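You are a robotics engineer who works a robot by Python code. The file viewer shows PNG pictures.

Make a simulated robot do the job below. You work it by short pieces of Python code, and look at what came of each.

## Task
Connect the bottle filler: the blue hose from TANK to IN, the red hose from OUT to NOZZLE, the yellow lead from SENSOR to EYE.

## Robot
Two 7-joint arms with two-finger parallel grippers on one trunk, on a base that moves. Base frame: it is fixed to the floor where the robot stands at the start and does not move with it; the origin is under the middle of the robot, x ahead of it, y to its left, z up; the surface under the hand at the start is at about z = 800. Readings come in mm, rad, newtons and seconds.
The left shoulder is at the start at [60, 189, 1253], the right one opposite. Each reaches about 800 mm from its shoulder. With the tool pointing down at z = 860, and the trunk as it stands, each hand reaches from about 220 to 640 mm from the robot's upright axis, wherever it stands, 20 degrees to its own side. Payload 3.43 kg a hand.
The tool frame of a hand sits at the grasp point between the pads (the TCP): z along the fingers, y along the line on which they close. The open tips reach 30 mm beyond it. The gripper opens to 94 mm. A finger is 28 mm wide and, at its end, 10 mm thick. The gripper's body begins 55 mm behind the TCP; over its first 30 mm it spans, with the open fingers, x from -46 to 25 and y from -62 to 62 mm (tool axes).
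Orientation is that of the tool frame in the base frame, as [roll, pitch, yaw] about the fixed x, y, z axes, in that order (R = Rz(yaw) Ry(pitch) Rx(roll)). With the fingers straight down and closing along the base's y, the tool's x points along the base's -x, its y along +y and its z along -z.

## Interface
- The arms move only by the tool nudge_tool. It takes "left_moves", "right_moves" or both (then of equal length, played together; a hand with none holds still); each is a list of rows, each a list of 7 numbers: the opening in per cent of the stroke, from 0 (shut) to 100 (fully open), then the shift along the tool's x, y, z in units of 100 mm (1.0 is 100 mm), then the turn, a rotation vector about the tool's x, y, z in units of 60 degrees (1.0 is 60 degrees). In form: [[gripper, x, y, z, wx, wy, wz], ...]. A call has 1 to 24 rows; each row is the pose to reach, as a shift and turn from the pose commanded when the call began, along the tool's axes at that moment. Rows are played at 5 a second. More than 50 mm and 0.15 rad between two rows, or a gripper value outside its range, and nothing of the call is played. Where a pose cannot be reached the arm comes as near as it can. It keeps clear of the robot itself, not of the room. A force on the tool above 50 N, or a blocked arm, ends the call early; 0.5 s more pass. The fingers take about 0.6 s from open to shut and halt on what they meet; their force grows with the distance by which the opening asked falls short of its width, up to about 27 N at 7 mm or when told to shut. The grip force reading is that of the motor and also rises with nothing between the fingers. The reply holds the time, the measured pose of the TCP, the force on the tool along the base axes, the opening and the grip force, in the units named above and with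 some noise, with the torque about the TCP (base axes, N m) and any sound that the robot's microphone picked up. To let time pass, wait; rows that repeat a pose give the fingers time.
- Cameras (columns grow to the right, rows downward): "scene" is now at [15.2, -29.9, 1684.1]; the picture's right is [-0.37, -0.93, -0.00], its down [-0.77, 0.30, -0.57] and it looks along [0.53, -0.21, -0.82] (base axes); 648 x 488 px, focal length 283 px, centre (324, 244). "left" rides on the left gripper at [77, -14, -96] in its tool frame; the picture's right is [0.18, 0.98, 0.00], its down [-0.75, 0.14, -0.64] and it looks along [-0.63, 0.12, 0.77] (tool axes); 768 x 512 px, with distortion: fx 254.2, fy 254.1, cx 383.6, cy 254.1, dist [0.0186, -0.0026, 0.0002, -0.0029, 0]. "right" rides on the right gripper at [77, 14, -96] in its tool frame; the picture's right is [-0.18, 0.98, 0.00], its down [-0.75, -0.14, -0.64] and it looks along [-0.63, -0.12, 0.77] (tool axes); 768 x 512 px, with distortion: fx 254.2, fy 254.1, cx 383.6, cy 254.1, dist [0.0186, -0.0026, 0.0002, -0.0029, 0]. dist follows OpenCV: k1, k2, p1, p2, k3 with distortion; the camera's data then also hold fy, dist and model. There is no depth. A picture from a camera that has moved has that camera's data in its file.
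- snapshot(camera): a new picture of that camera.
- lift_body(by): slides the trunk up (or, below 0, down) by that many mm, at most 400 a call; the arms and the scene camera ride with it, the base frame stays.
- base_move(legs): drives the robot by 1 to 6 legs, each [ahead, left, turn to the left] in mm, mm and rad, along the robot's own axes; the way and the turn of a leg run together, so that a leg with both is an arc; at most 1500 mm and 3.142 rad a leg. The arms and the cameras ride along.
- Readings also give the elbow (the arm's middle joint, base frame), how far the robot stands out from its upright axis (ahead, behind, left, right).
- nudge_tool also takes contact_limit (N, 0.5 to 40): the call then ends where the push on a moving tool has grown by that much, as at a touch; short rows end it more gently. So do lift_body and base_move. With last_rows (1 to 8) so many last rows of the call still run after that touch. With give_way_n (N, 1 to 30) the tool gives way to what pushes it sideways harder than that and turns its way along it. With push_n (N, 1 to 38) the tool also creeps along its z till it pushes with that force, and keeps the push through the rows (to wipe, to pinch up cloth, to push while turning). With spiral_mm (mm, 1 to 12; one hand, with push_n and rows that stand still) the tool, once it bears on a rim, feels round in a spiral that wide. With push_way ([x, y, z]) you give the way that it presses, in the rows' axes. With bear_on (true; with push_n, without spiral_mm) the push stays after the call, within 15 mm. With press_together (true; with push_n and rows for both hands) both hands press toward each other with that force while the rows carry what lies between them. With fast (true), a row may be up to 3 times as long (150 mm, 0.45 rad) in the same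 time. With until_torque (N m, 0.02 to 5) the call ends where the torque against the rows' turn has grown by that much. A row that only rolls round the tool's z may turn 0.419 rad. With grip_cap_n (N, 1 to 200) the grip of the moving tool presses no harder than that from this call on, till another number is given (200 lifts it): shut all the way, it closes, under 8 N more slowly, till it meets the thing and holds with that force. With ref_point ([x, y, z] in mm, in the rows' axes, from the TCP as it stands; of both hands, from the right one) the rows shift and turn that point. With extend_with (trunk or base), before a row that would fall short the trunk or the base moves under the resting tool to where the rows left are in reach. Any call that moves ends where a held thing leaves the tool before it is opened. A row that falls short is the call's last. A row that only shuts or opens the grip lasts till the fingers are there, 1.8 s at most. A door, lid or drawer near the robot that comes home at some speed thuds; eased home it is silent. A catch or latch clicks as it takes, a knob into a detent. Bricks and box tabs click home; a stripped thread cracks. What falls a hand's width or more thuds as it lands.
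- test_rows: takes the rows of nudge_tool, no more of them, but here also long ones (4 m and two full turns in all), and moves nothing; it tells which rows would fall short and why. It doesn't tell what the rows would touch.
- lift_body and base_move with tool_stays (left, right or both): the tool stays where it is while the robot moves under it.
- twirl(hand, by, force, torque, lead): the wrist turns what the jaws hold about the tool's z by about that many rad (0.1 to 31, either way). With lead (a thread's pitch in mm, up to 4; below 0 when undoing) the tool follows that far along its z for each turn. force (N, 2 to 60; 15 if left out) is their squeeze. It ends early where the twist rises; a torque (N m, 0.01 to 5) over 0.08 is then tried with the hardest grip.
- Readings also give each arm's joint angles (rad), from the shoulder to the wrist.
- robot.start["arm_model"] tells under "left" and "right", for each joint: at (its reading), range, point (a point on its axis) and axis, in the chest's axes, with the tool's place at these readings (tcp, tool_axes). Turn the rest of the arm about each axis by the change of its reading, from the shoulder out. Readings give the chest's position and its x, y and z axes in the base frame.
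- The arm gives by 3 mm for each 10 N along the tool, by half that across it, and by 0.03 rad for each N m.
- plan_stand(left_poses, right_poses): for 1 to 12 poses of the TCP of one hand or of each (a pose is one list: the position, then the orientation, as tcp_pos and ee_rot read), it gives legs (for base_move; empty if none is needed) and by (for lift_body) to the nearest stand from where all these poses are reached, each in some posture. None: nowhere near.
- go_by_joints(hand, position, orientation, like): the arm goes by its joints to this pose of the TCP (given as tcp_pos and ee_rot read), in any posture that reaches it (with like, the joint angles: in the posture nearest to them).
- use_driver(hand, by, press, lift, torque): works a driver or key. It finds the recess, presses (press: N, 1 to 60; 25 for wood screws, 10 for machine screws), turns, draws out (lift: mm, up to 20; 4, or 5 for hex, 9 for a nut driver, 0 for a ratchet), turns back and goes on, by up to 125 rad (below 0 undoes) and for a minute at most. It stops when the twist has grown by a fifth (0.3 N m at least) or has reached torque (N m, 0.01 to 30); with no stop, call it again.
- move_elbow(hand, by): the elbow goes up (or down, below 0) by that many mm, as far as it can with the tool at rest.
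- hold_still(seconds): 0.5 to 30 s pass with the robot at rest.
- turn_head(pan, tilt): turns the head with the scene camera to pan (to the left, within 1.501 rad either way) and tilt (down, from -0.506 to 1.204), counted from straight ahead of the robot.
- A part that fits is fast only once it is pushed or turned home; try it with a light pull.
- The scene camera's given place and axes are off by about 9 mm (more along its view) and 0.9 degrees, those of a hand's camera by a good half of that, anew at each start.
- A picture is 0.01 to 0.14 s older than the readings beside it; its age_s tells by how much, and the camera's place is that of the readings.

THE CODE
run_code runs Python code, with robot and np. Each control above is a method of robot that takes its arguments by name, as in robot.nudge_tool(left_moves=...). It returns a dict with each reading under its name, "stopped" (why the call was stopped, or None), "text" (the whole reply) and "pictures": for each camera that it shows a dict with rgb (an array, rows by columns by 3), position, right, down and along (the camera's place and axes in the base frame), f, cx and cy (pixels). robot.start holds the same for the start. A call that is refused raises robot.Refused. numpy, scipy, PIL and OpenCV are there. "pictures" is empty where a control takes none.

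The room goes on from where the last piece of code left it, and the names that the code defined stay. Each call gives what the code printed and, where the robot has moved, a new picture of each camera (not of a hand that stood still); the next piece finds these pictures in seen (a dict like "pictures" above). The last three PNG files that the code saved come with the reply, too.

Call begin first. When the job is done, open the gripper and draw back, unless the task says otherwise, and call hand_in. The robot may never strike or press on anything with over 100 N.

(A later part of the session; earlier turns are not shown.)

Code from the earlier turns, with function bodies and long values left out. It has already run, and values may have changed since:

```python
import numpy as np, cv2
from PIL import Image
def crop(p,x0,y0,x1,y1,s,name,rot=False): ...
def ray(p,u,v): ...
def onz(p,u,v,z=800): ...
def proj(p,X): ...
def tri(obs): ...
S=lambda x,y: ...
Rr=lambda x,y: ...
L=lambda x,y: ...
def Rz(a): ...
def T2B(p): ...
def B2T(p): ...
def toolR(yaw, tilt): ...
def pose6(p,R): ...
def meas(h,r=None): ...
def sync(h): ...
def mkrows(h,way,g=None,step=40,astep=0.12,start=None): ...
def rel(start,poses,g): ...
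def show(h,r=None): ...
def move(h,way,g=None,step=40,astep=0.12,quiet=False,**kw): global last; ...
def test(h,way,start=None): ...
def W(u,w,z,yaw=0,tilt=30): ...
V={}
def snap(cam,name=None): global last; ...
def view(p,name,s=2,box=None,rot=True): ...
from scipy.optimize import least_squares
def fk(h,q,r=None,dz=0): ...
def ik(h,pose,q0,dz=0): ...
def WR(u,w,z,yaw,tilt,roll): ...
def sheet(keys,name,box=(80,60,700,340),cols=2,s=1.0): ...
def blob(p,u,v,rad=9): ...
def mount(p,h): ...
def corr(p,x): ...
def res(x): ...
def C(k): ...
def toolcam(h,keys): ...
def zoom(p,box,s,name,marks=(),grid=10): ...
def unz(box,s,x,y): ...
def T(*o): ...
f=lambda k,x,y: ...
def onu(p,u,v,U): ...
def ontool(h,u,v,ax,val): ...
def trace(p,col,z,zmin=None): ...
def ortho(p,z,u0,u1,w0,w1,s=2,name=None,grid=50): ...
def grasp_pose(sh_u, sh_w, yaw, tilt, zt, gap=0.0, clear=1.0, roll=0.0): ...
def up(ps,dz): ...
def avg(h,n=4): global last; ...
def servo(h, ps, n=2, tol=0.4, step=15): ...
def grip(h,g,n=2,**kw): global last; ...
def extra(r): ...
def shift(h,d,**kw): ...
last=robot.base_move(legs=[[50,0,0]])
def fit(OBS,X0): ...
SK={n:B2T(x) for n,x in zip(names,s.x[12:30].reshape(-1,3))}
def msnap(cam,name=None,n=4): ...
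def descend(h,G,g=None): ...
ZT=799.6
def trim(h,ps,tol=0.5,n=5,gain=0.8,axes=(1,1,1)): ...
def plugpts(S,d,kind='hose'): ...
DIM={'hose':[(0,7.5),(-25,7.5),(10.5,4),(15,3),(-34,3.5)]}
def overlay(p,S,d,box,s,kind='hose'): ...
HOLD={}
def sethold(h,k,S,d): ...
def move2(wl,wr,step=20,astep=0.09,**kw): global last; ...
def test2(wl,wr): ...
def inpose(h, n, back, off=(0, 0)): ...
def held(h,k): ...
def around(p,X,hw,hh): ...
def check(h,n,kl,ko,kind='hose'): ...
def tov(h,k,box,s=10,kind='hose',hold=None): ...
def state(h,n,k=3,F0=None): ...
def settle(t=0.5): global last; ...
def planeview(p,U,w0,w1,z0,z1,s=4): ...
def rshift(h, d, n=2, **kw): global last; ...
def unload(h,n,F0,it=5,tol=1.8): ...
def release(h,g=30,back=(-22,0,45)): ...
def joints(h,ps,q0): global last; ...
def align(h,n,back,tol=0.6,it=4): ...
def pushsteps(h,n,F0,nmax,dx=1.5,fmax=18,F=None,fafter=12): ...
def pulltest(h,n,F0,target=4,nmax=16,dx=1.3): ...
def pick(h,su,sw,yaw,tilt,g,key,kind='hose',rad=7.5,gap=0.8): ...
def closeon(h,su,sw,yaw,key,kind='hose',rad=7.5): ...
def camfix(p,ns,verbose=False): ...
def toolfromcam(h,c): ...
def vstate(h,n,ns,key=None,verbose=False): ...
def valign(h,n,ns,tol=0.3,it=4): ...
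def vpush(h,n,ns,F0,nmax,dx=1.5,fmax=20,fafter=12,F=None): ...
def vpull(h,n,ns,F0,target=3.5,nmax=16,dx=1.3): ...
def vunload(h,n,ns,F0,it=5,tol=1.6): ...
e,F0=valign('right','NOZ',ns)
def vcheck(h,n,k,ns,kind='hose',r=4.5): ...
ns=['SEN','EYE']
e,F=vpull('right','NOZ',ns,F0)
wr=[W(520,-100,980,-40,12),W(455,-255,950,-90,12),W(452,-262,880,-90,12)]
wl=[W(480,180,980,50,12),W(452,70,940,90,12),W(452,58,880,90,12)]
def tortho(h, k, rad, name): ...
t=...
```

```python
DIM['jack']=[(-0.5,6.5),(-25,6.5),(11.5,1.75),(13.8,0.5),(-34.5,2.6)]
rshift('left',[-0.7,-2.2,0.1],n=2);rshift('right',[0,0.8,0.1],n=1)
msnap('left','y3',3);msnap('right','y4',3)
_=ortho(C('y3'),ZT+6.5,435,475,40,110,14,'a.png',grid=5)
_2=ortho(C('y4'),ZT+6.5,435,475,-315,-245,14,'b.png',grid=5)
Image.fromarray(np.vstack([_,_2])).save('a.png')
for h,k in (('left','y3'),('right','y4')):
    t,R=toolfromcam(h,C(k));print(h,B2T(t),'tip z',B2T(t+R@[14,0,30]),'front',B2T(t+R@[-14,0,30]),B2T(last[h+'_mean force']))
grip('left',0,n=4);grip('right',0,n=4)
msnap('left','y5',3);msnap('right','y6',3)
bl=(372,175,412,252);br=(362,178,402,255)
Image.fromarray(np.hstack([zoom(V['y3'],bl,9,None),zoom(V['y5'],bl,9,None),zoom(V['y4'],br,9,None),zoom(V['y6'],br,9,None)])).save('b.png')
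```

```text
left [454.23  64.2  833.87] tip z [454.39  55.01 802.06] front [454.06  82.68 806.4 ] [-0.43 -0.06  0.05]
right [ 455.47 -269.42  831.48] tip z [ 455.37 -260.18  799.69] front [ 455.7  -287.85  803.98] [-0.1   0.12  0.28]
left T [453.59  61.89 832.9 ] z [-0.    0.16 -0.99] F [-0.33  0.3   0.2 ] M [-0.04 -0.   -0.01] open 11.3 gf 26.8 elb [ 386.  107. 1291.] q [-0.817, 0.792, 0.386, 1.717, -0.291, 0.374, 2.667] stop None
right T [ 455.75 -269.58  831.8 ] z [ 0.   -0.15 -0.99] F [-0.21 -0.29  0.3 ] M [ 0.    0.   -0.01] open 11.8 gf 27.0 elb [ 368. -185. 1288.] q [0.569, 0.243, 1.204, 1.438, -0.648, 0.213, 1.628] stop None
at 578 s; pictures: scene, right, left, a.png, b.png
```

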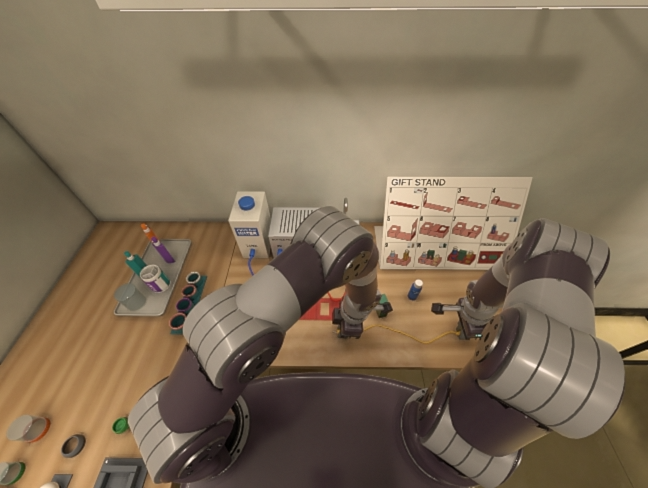

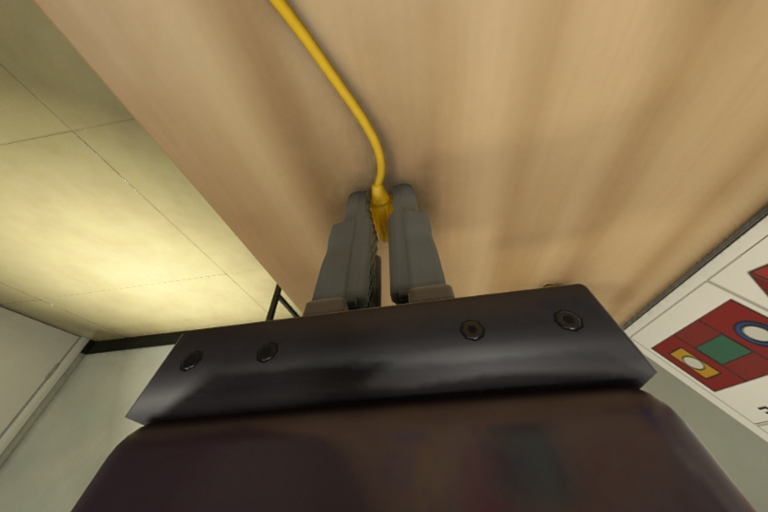

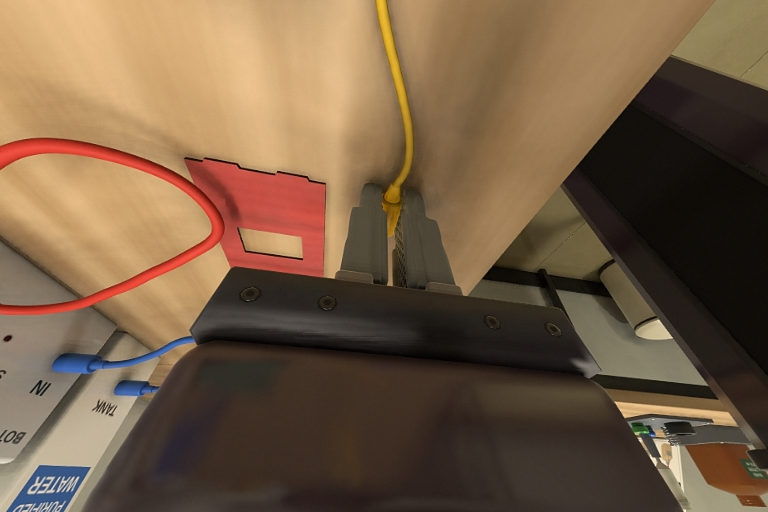

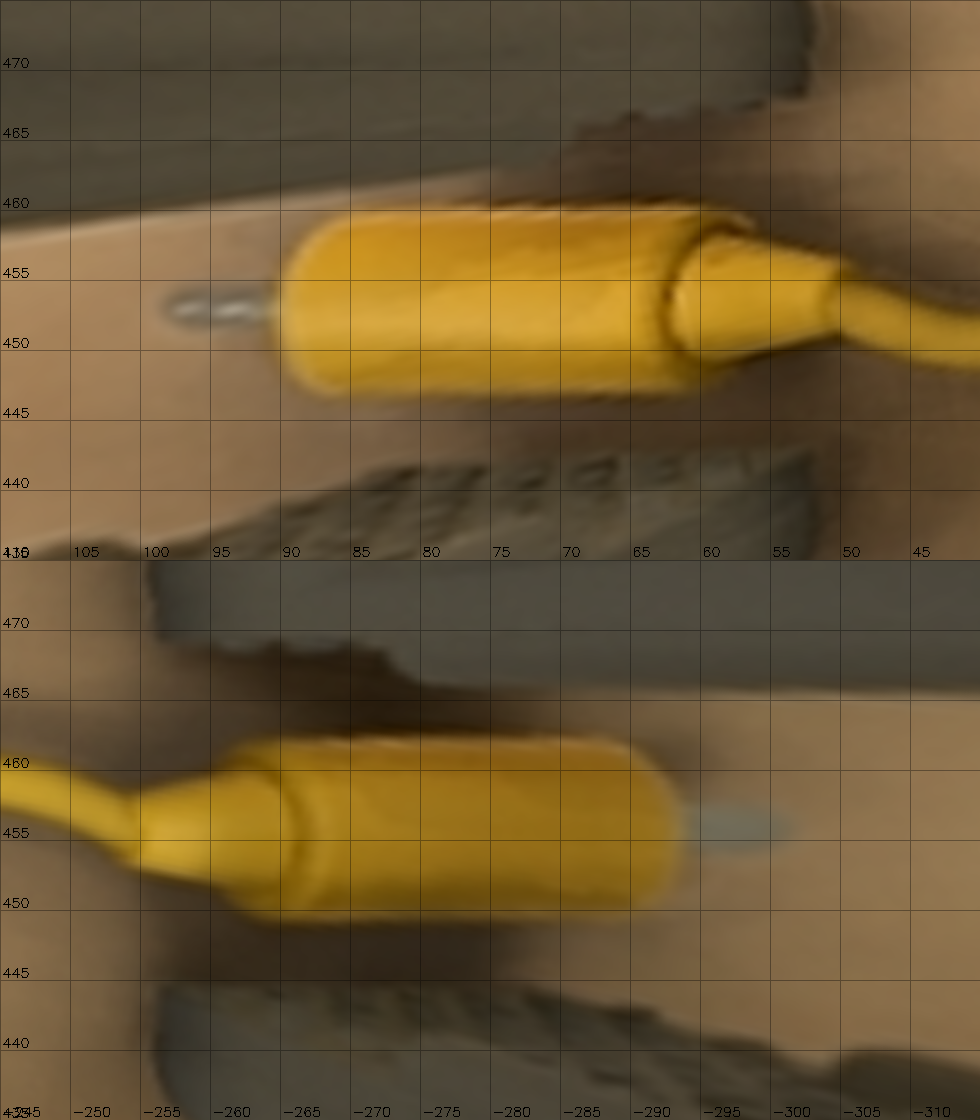

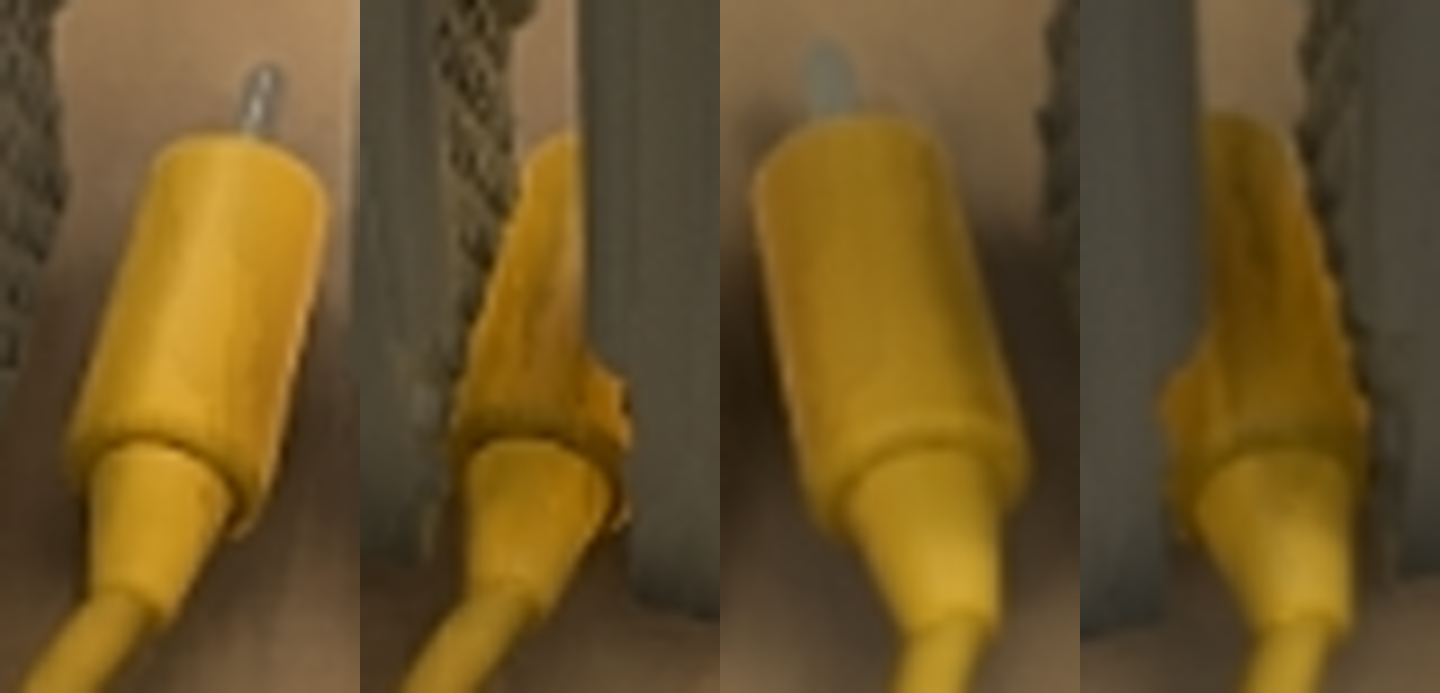

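```python
PIN=13.5
def hold_from(h,k,tip_uw,yaw,dz,y):
    c=C(k);t,R=toolfromcam(h,c)
    uv=proj(c,T2B([*tip_uw,ZT+6.5]))[0];X=onz(c,*uv,z=ZT+6.5+dz)
    d=T2B(Rz(np.radians(yaw))@[1,0,0]);d_=R.T@d;d_[1]=0;d_/=np.linalg.norm(d_)
    tip=R.T@(X-t);print(h,'tip in tool',tip);tip[1]=y
    HOLD[h]=(tip-PIN*d_,d_);print(HOLD[h])
hold_from('left','y3',(453.0,98.0),90.8,1.85,-0.4)
hold_from('right','y4',(455.9,-301.2),-89.5,0.0,0.5)
Image.fromarray(np.hstack([tov('left','y5',bl,9,'jack'),tov('right','y6',br,9,'jack')])).save('b.png')
def faceU(w): return 712.32+(358.06-w)*(713.81-712.32)/(358.06-31.93)
LAB={'tTANK':(358,870,22,8),'tIN':(268,869,11,8),'tSEN':(213,866,21,6),'tOUT':(158,869,17,8),'tNOZ':(84,866,21,6),'tEYE':(32,868,17,8)}
def labview(c,n,m=0,s=6):
    w,z,a,b=LAB[n];return planeview(c,faceU(w),w-a-m,w+a+m,z-b-m,z+b+m,s)
refs={'tTANK':('l11',['TANK','IN','OUT']),'tIN':('l11',['TANK','IN','OUT']),'tSEN':('q9',['TANK','SEN','OUT','EYE']),'tOUT':('l4',['TANK','SEN','OUT','EYE']),'tNOZ':('l5',['IN','SEN','NOZ','EYE']),'tEYE':('l5',['IN','SEN','NOZ','EYE'])}
REF={n:labview(camfix(V[k],ns_),n) for n,(k,ns_) in refs.items()}
Hh=max(i.shape[0] for i in REF.values())
Image.fromarray(np.hstack([np.pad(i,((0,Hh-i.shape[0]),(0,4),(0,0))) for i in REF.values()])).save('a.png')
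def labobs(c,n,m=4,s=6):
    g=lambda im:cv2.GaussianBlur(im.astype('f4').mean(2),(0,0),2)
    r=cv2.matchTemplate(g(labview(c,n,m,s)),g(REF[n]),cv2.TM_CCOEFF_NORMED)
    y,x=np.unravel_index(r.argmax(),r.shape);q=r[y,x]
    if not(0<x<r.shape[1]-1 and 0<y<r.shape[0]-1): return None
    px=x+0.5*(r[y,x-1]-r[y,x+1])/(r[y,x-1]-2*q+r[y,x+1]);py=y+0.5*(r[y-1,x]-r[y+1,x])/(r[y-1,x]-2*q+r[y+1,x])
    w,z,_,_=LAB[n]
    return T2B([faceU(w),w,z]),proj(c,T2B([faceU(w),w-(px/s-m),z-(py/s-m)]))[0],q
def camfix(p,ns,verbose=False):
    c=C(p);O=[];used=[]
    for n in ns:
        if n in LAB:
            o=labobs(c,n)
            if o is not None and o[2]>0.85: O.append(o[:2]);used.append((n,round(float(o[2]),2)))
            continue
        X=T2B(SK[n]);uv=proj(c,X)[0]
        rr=np.abs(proj(c,[T2B(SK[n]+[0,a,b]) for a,b in((4.5,0),(-4.5,0),(0,4.5),(0,-4.5))])-uv).max()*(0.5 if n in('SEN','EYE') else 1)
        try: b=blob(c,*uv,rad=int(rr*1.2+5))
        except Exception: continue
        if np.hypot(b[0]-uv[0],b[1]-uv[1])<5: O.append((X,b[:2]));used.append(n)
    if not O: print('no landmarks');return c
    def res(x):
        q=corr(c,x);return np.r_[np.concatenate([(proj(q,X)[0]-uv)/0.2 for X,uv in O]),x[:3]/0.8,x[3:]/0.0015]
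    s_=least_squares(res,np.zeros(6))
    if verbose: print('fix',used,s_.x[:3],'px',s_.fun[:-6]*.2)
    return corr(c,s_.x)
for k,a in (('e1',['SEN','NOZ','EYE']),('e3',['SEN','EYE']),('i6',['OUT','NOZ','EYE']),('i1',['IN','SEN','OUT'])):
    camfix(V[k],a,True);camfix(V[k],list(LAB),True)
```

```text
left tip in tool [-27.46   0.59  30.53]
(array([-14.12,  -0.4 ,  28.45]), array([-0.99,  0.  ,  0.15]))
right tip in tool [-27.52   0.04  29.95]
(array([-14.18,   0.5 ,  27.88]), array([-0.99,  0.  ,  0.15]))
fix ['SEN', 'NOZ', 'EYE'] [-0.69 -0.81  0.12] px [ 0.   -0.07 -0.08  0.01  0.04  0.02]
fix [('tTANK', 0.94), ('tIN', 0.97), ('tNOZ', 0.98), ('tEYE', 0.97)] [-0.57 -0.85 -0.18] px [-0.07 -0.06  0.12  0.02 -0.12 -0.01  0.05  0.01]
fix ['SEN', 'EYE'] [-1.39  0.49 -1.21] px [ 0.03  0.   -0.09  0.02]
fix [('tSEN', 0.98), ('tOUT', 0.94)] [-1.09  0.45 -0.74] px [ 0.1  -0.01 -0.15  0.02]
fix ['OUT', 'NOZ', 'EYE'] [ 0.28  0.42 -0.09] px [ 0.01 -0.02  0.05  0.01 -0.04  0.02]
fix [('tTANK', 0.96), ('tOUT', 0.99), ('tNOZ', 0.96), ('tEYE', 0.97)] [ 0.45  0.39 -0.75] px [ 0.02  0.01  0.01 -0.03 -0.02  0.02  0.    0.01]
fix ['IN', 'SEN', 'OUT'] [-0.2  -0.87  0.22] px [-0.01  0.02 -0.06  0.01  0.06 -0.06]
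fix [('tIN', 0.98), ('tSEN', 0.97)] [ 0.27 -0.83 -0.45] px [ 0.06 -0.   -0.04 -0.03]
at 578 s; pictures: b.png, a.png
```

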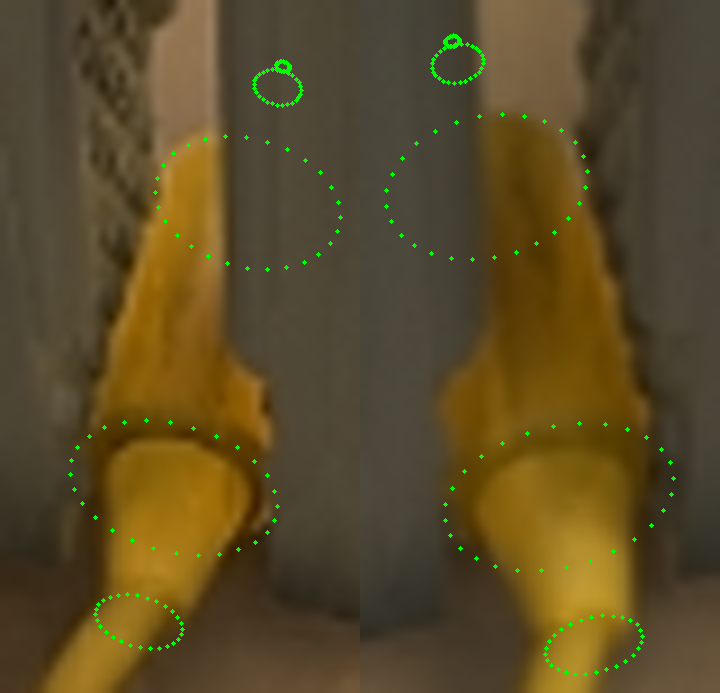

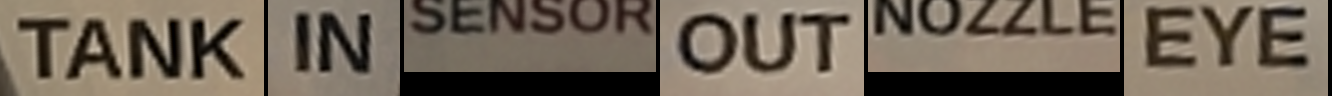

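```python
LAB['tSEN']=(213,869,22,6);LAB['tNOZ']=(84,869,22,6)
REF={n:labview(camfix(V[k],ns_),n) for n,(k,ns_) in refs.items()}
wl=[W(453,60,900,90,9),W(455,80,990,80,9),W(500,230,1000,45,9),W(615,230,990,10,9)]
wr=[W(455,-265,900,-90,9),W(455,-225,990,-80,9),W(500,-40,1000,-45,9),W(615,10,990,-10,9)]
wl2=[W(650,213,925,0,9),inpose('left','SEN',30),inpose('left','SEN',20)];wr2=[W(640,25,935,0,9),W(645,28,915,0,9),W(645,28,915,0,9)]
test2(wl+wl2,wr+wr2)
move2(wl,wr,step=20)
```

```text
every row is in reach
left T [616.23 228.52 989.8 ] z [ 0.16  0.03 -0.99] F [-0.09  0.5  -0.1 ] M [-0.01  0.04  0.03] open 11.4 gf 27.2 elb [ 396.  262. 1390.] q [-0.206, 0.511, 0.171, 1.822, -0.12, 0.489, 0.475] stop None
right T [615.1   10.98 989.7 ] z [ 0.16 -0.03 -0.99] F [-0.26  0.12 -0.8 ] M [0.   0.02 0.02] open 11.8 gf 27.4 elb [ 388.  -34. 1375.] q [-0.234, 0.276, 0.632, 1.513, -0.129, 0.581, 0.518] stop None
at 585 s; pictures: scene, right, left
```

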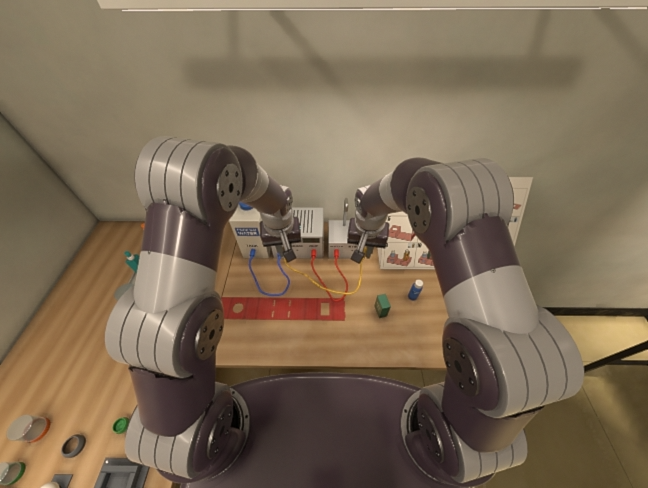

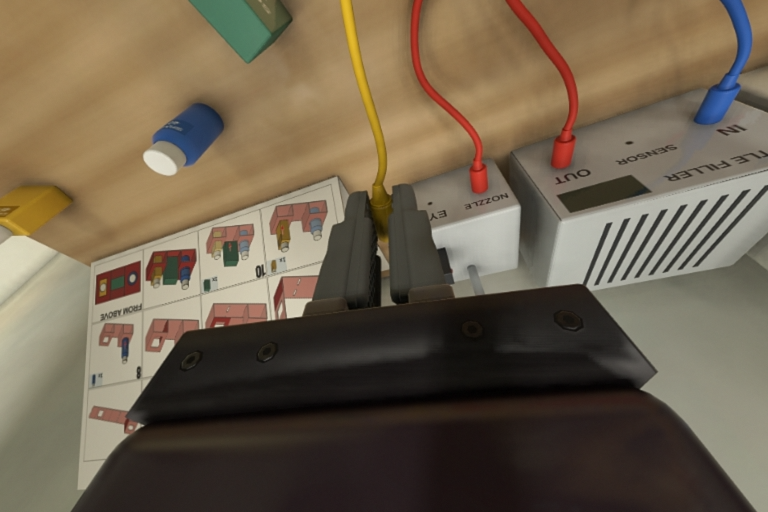

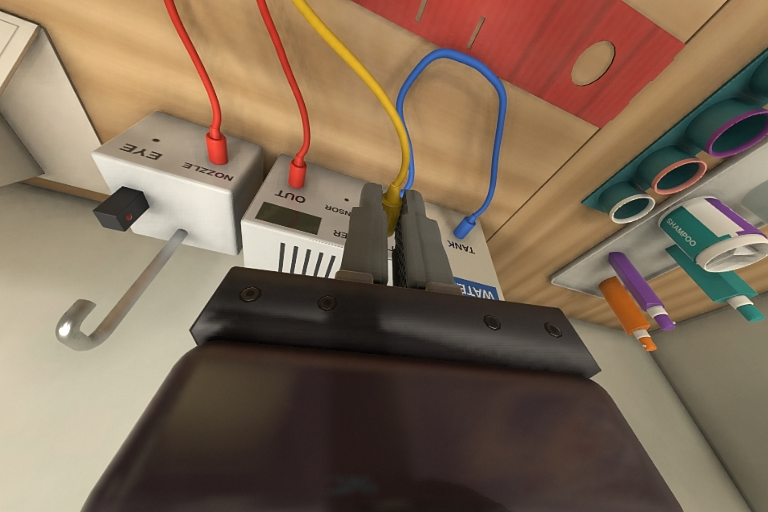

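```python
move2(wl2,wr2,step=10)
ns=list(LAB)+['EYE']
e,F0=valign('left','SEN',ns,tol=0.25,it=5)
msnap('left','z1',2);msnap('right','z2',3)
vcheck('left','SEN','z1',ns,'jack',2.2)
c=camfix(V['z1'],ns);t,R=toolfromcam('left',c);s_,d_=HOLD['left'];S_=t+R@s_
c2=camfix(V['z2'],['tOUT','tNOZ','tEYE','tTANK','tIN'],True);bx=around(c2,S_,50,32)
m=[tuple(x) for x in proj(c2,plugpts(S_,R@d_,'jack'))]+[(*x,(255,0,0)) for x in proj(c2,[T2B(SK['SEN']+[0,2.2*np.cos(t),2.2*np.sin(t)]) for t in np.linspace(0,6.28,16)])]
Image.fromarray(np.vstack([zoom(c2,bx,9,None,m),zoom(c2,bx,9,None)])).save('b.png')
```

```text
left T [676.11 212.43 873.4 ] z [ 0.16 -0.   -0.99] F [ 0.17  0.39 -1.7 ] M [-0.03 -0.01 -0.05] open 11.4 gf 27.9 elb [ 473.  245. 1288.] q [-0.204, 0.904, 0.19, 1.492, -0.077, 0.398, 0.271] stop None
right T [644.58  29.1  912.4 ] z [ 0.15 -0.01 -0.99] F [-0.38  0.71  0.3 ] M [0.02 0.02 0.03] open 11.8 gf 26.5 elb [ 431.  -17. 1317.] q [-0.243, 0.531, 0.642, 1.346, -0.098, 0.476, 0.339] stop None
fix [('tTANK', 0.94), ('tOUT', 0.94), ('tNOZ', 0.96), 'EYE'] [-0.33  0.58  0.63] px [-0.01 -0.04  0.14  0.05 -0.33 -0.07  0.21  0.08]
left vis shoulder [-18.53  -0.26  -0.67] tip [-0.25 -0.63] dir [0.06 0.16] F [0.03 0.   0.2 ]
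left vis shoulder [-18.19  -0.2    0.32] tip [-0.19  0.36] dir [0.07 0.18] F [ 0.27 -0.05 -0.01]
left vis shoulder [-17.25  -0.17   0.32] tip [-0.16  0.36] dir [0.07 0.16] F [ 0.06 -0.24 -0.1 ]
left vis shoulder [-17.29   0.8    0.32] tip [0.81 0.35] dir [0.07 0.12] F [ 0.3   0.13 -0.18]
left vis shoulder [-17.3   -0.13   0.29] tip [-0.13  0.33] dir [0.03 0.17] F [ 0.08 -0.15 -0.34]
fix [('tOUT', 0.95), ('tNOZ', 0.91)] [-0.64 -0.65 -0.51] px [ 0.07 -0.05 -0.1   0.02]
at 599 s; pictures: scene, right, left, a.png, b.png
```

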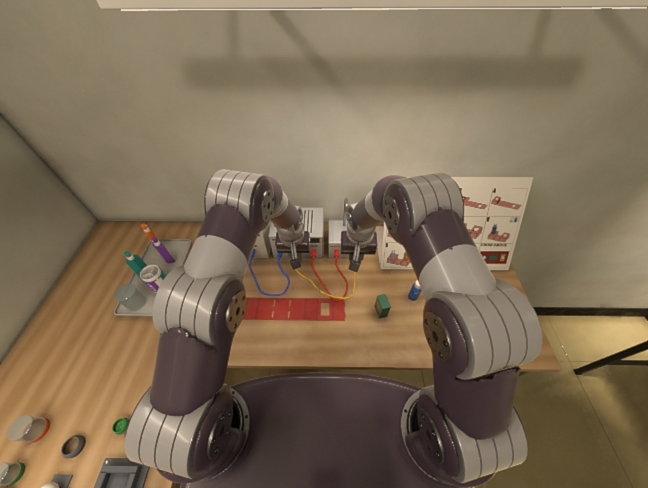

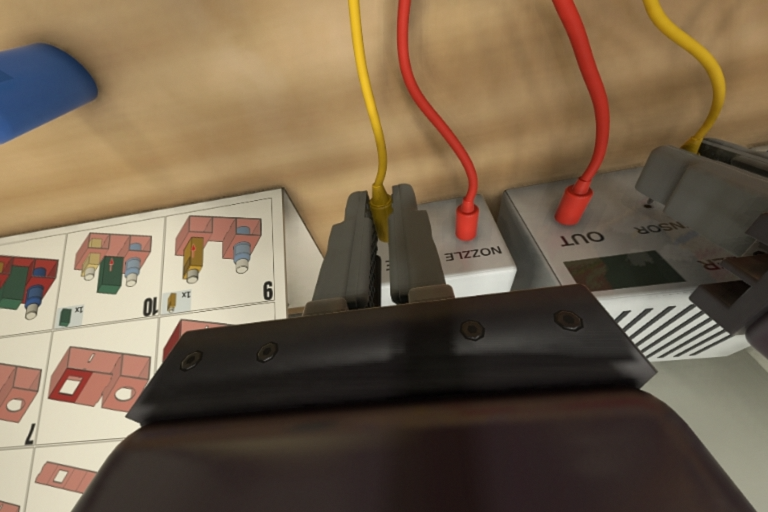

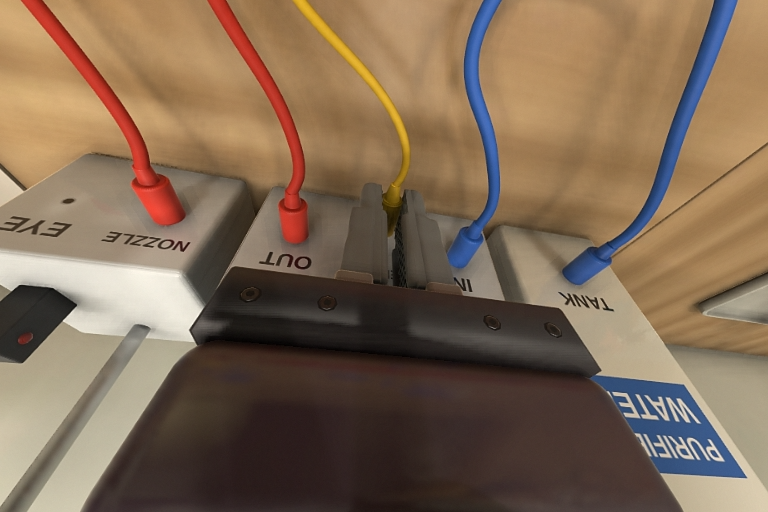

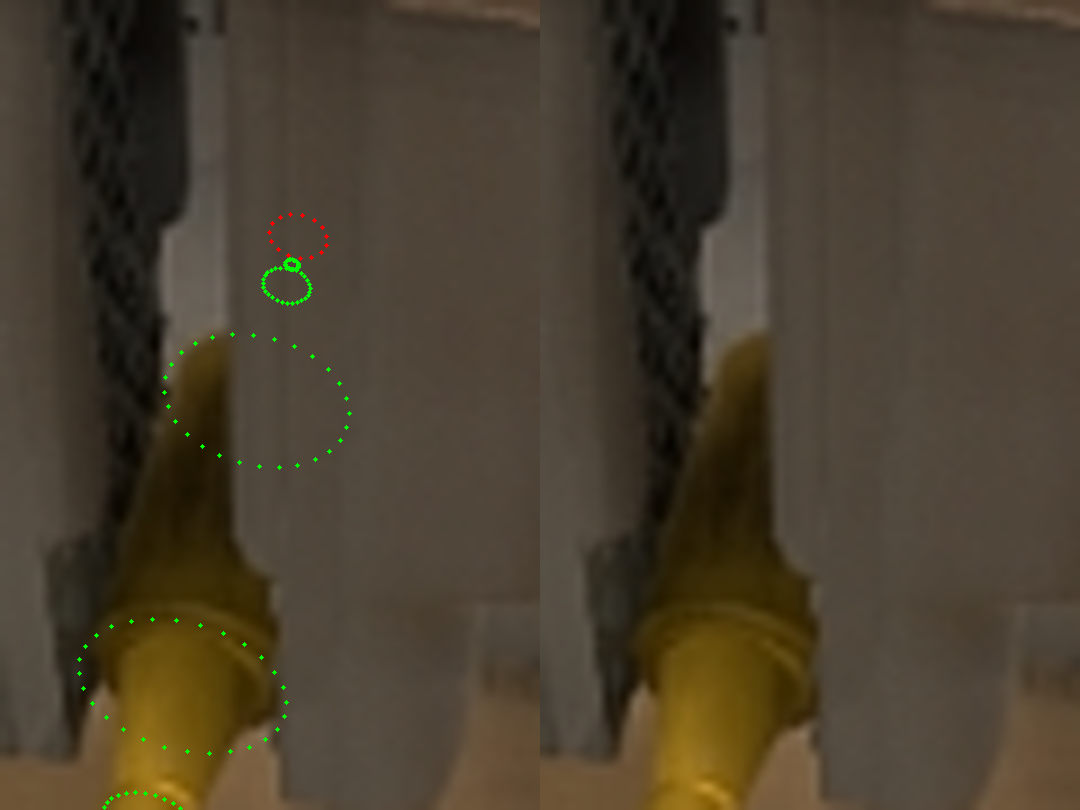

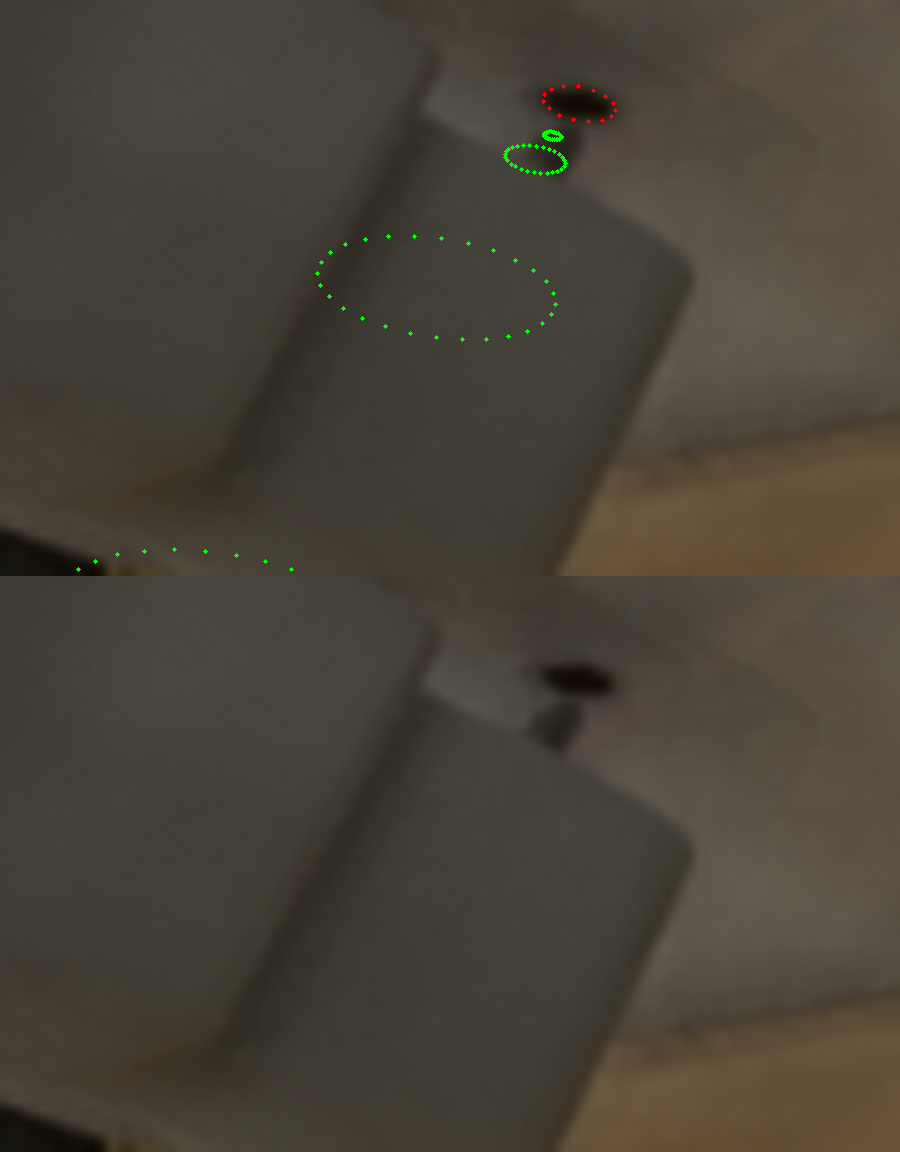

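```python
rshift('left',[9,0.1,-0.2],n=14,contact_limit=2.5)
e,d,F=vstate('left','SEN',ns)
msnap('right','z3',3);zoom(V['z3'],bx,9,'b.png');
```

```text
>> stopped in row 8 (left hand): the force on the tool changed by as much as was asked; the commanded pose now lies on the row's line, as far along as the tool got
left vis shoulder [-13.77  -0.39   0.1 ] tip [-0.38  0.17] dir [0.06 0.28] F [-0.06  0.03  0.11]
at 604 s; pictures: scene, left, b.png
```

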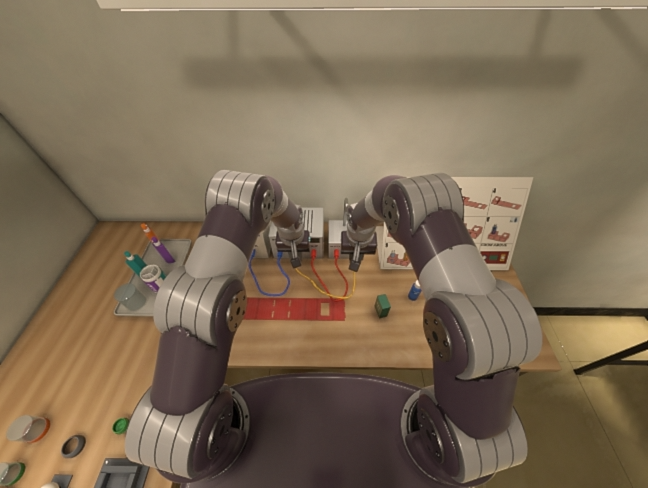

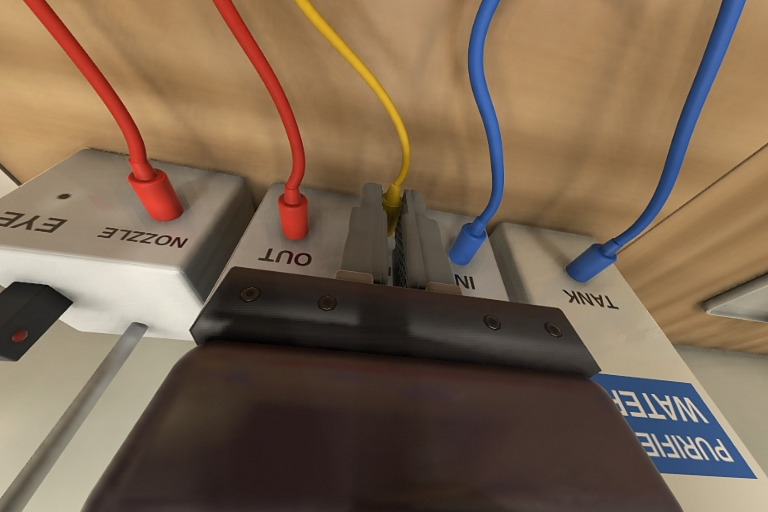

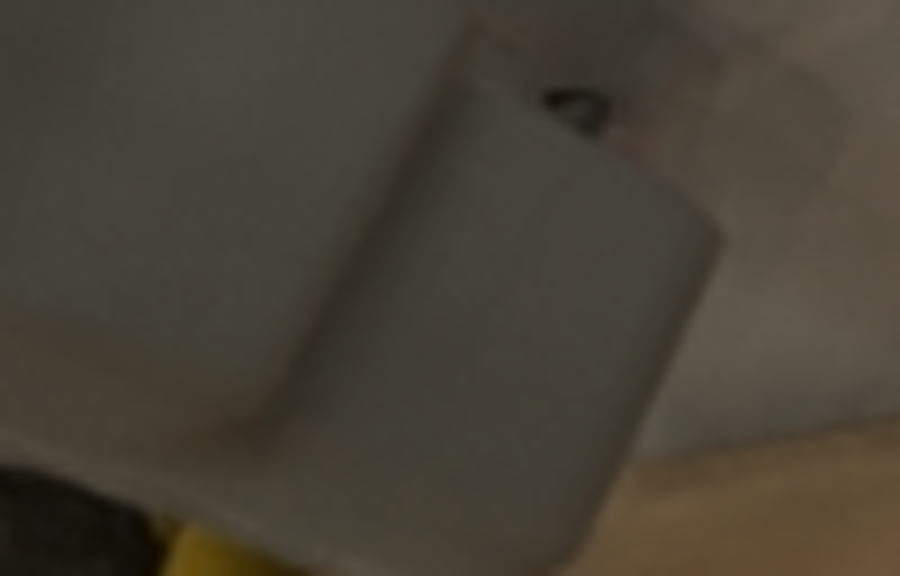

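```python
rshift('left',[0,0.6,0.4],n=1)
e,d,F=vstate('left','SEN',ns)
for i in range(5):
    rshift('left',[0.9,0,0],n=2);e,d,F=vstate('left','SEN',ns);print('   M',B2T(last['left_wrist_torque']))
    if np.linalg.norm(F-F0)>3.5: break
msnap('right','z3',3);zoom(V['z3'],bx,9,'b.png');
```

```text
left vis shoulder [-13.78  -0.39   0.07] tip [-0.38  0.13] dir [0.06 0.28] F [-0.32  0.13  0.24]
left vis shoulder [-13.24  -0.24   0.46] tip [-0.22  0.5 ] dir [0.08 0.18] F [-1.25  0.82  0.73]
   M [-0.    0.03  0.04]
left vis shoulder [-12.36   0.02   0.94] tip [0.04 0.99] dir [0.09 0.19] F [-0.29  0.8   1.11]
   M [-0.01 -0.    0.03]
left vis shoulder [-11.82   0.04   1.01] tip [0.05 1.04] dir [0.05 0.16] F [-1.84  0.28 -0.03]
   M [-0.03  0.03  0.02]
left vis shoulder [-10.8    0.02   1.05] tip [0.03 1.06] dir [0.05 0.06] F [-2.99  0.17 -0.17]
   M [-0.03  0.07  0.03]
left vis shoulder [-10.42   0.01   0.96] tip [0.03 1.  ] dir [0.07 0.18] F [-3.15  0.31  1.69]
   M [ 0.04 -0.01  0.01]
at 614 s; pictures: scene, left, b.png
```

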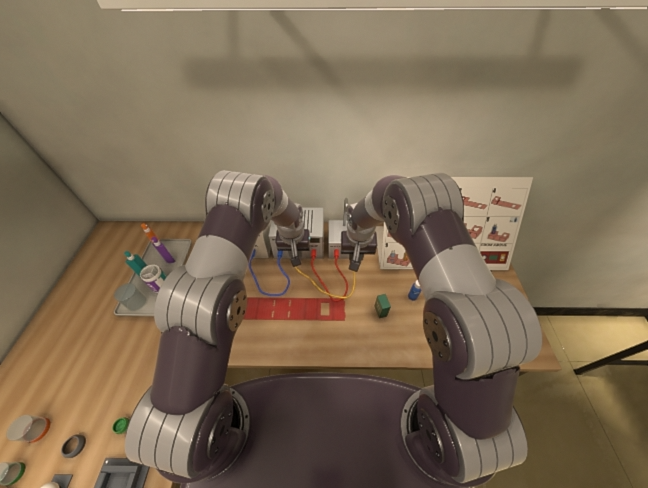

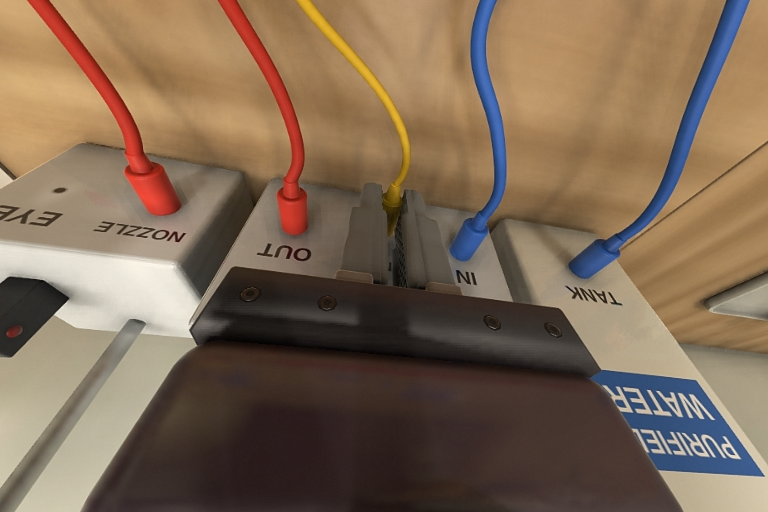

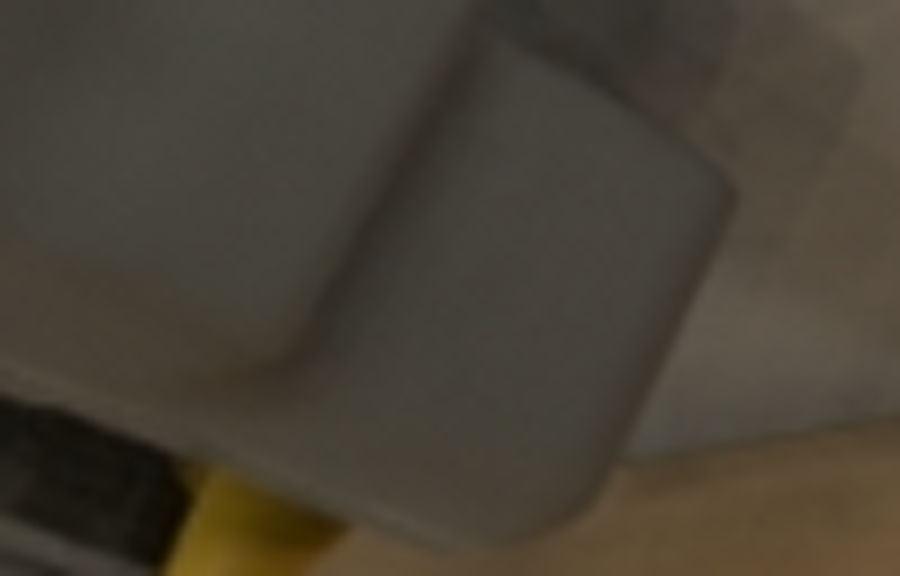

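```python
def vpush(h,n,ns,F0,nmax,dx=1.5,fmax=18,fafter=10,F=None):
    snapped=False;es=[]
    for i in range(nmax):
        lat=np.zeros(2) if F is None else np.clip(np.where(np.abs((F-F0)[1:])>1.5,(F-F0)[1:],0)*0.15,-.7,.7)
        rshift(h,[dx,lat[0],lat[1]])
        snapped|='heard' in last['text']
        e,d,F=vstate(h,n,ns);es.append(e[0])
        if -(F-F0)[0]>fmax or e[0]>1.5 or np.abs(F-F0)[1:].max()>8: break
        if snapped and e[0]>-2 and -(F-F0)[0]>fafter and len(es)>1 and es[-1]-es[-2]<0.25: break
    return e,F
e,F=vpush('left','SEN',ns,F0,16,F=F,dx=1.4)
show('left')
msnap('left','z4',2)
Image.fromarray(np.hstack([tov('left','z1',bl,9,'jack'),tov('left','z4',bl,9,'jack')])).save('a.png')
```

```text
left vis shoulder [-8.08  0.05  1.02] tip [0.06 1.04] dir [0.04 0.09] F [-2.22 -0.13 -0.05]
left vis shoulder [-7.41  0.01  1.07] tip [0.02 1.05] dir [ 0.04 -0.05] F [-3.88 -0.02  0.31]
left vis shoulder [-7.16  0.02  1.07] tip [0.02 1.05] dir [ 0.02 -0.1 ] F [-4.5  -0.41  0.62]
left vis shoulder [-6.18  0.1   1.09] tip [0.09 1.04] dir [-0.05 -0.2 ] F [-6.42 -0.34  1.29]
left vis shoulder [-5.6   0.07  1.07] tip [0.06 1.01] dir [-0.04 -0.25] F [-6.9  -0.6   1.34]
left vis shoulder [-5.26  0.08  1.09] tip [0.07 1.01] dir [-0.04 -0.35] F [-8.92 -0.25  1.93]
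left vis shoulder [-3.03  0.08  1.13] tip [0.07 1.05] dir [-0.05 -0.35] F [-6.13 -0.85 -0.65]
  >> heard: snap
left vis shoulder [-1.84  0.09  1.12] tip [0.08 1.03] dir [-0.05 -0.39] F [-7.   -1.01 -0.49]
left vis shoulder [-1.04  0.08  1.15] tip [0.07 1.04] dir [-0.04 -0.49] F [-9.16 -0.47 -0.19]
left vis shoulder [-1.04  0.08  1.17] tip [0.07 1.  ] dir [-0.03 -0.72] F [-13.03  -1.02   1.09]
left T [694.33 212.65 876.2 ] z [ 0.14 -0.   -0.99] F [-13.97  -0.41   1.3 ] M [-0.03  0.25 -0.01] open 11.3 gf 27.0 elb [ 480.  249. 1275.] q [-0.195, 0.97, 0.152, 1.389, -0.054, 0.492, 0.236] stop None
at 631 s; pictures: scene, left, a.png
```

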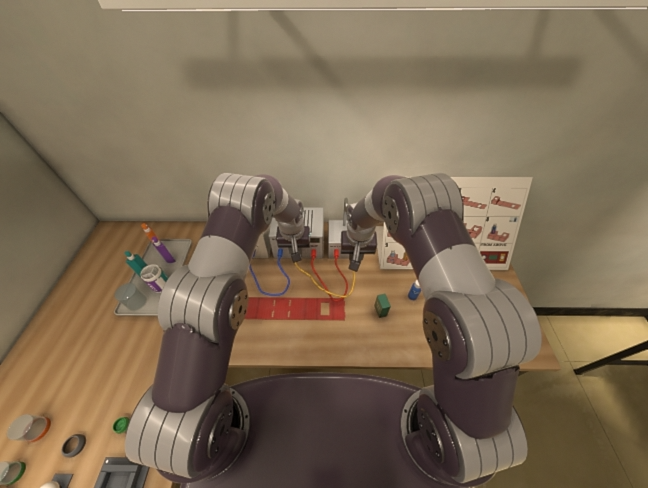

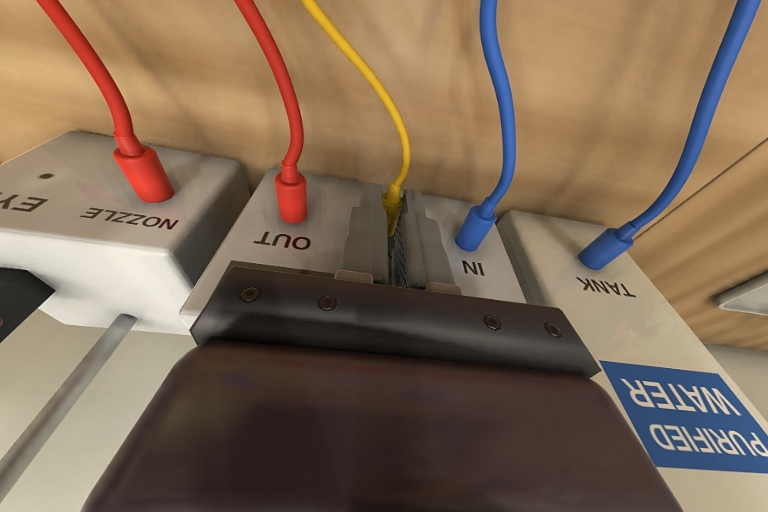

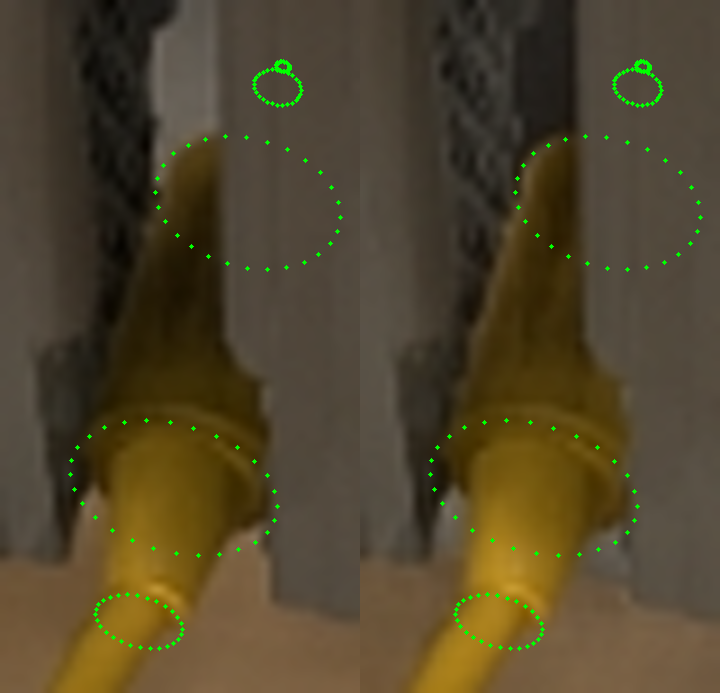

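```python
e,F=vpull('left','SEN',ns,F0,target=1.5,dx=1.0)
print('after pull',e)
if e[0]>-1.5:
    rshift('left',[1.5,0,0]);vstate('left','SEN',ns)
    vunload('left','SEN',ns,F0,it=3,tol=2)
    release('left',26)
    msnap('left','o6',2);zoom(V['o6'],(300,100,500,260),6,'a.png')
    msnap('right','o7',2);zoom(V['o7'],(540,130,720,260),6,'b.png')
```

```text
left vis shoulder [-1.03  0.07  1.16] tip [0.06 0.98] dir [-0.02 -0.74] F [-13.73  -0.97   0.82]
left vis shoulder [-1.02  0.09  1.12] tip [0.08 0.99] dir [-0.04 -0.55] F [-8.66 -0.86 -0.38]
left vis shoulder [-1.    0.07  1.12] tip [0.06 1.05] dir [-0.04 -0.29] F [-6.18 -0.2  -1.15]
left vis shoulder [-0.98  0.11  1.08] tip [0.1  1.04] dir [-0.05 -0.17] F [-4.42 -0.47 -1.41]
left vis shoulder [-0.98  0.11  1.08] tip [0.1  1.06] dir [-0.02 -0.06] F [-2.4  -0.22 -2.45]
left vis shoulder [-1.02  0.08  1.06] tip [0.09 1.1 ] dir [0.04 0.16] F [ 3.   -0.04 -3.81]
after pull [-1.02  0.08  1.06]
left vis shoulder [-1.03  0.07  1.13] tip [0.08 1.1 ] dir [ 0.01 -0.09] F [-2.47 -0.14 -2.51]
left vis shoulder [-1.03  0.06  1.12] tip [0.06 1.09] dir [ 0.02 -0.11] F [-2.64 -0.26 -2.08]
left vis shoulder [-1.03  0.07  1.11] tip [0.07 1.1 ] dir [ 0.03 -0.02] F [-3.35 -0.68 -0.72]
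left vis shoulder [-1.03  0.05  1.07] tip [0.06 1.1 ] dir [0.04 0.15] F [-0.46  0.14 -0.53]
left T [693.93 212.6  875.9 ] z [ 0.15 -0.   -0.99] F [-0.16  0.15  0.  ] M [ 0.02 -0.02  0.  ] open 24.6 gf 0.0 elb [ 478.  249. 1281.] q [-0.197, 0.951, 0.162, 1.414, -0.063, 0.459, 0.248] stop None
left T [669.41 212.87 920.1 ] z [ 0.16 -0.   -0.99] F [-0.57  0.1   0.  ] M [-0.04 -0.05  0.  ] open 24.6 gf 0.2 elb [ 454.  249. 1323.] q [-0.206, 0.787, 0.18, 1.553, -0.066, 0.468, 0.26] stop None
at 652 s; pictures: scene, left, a.png, b.png
```

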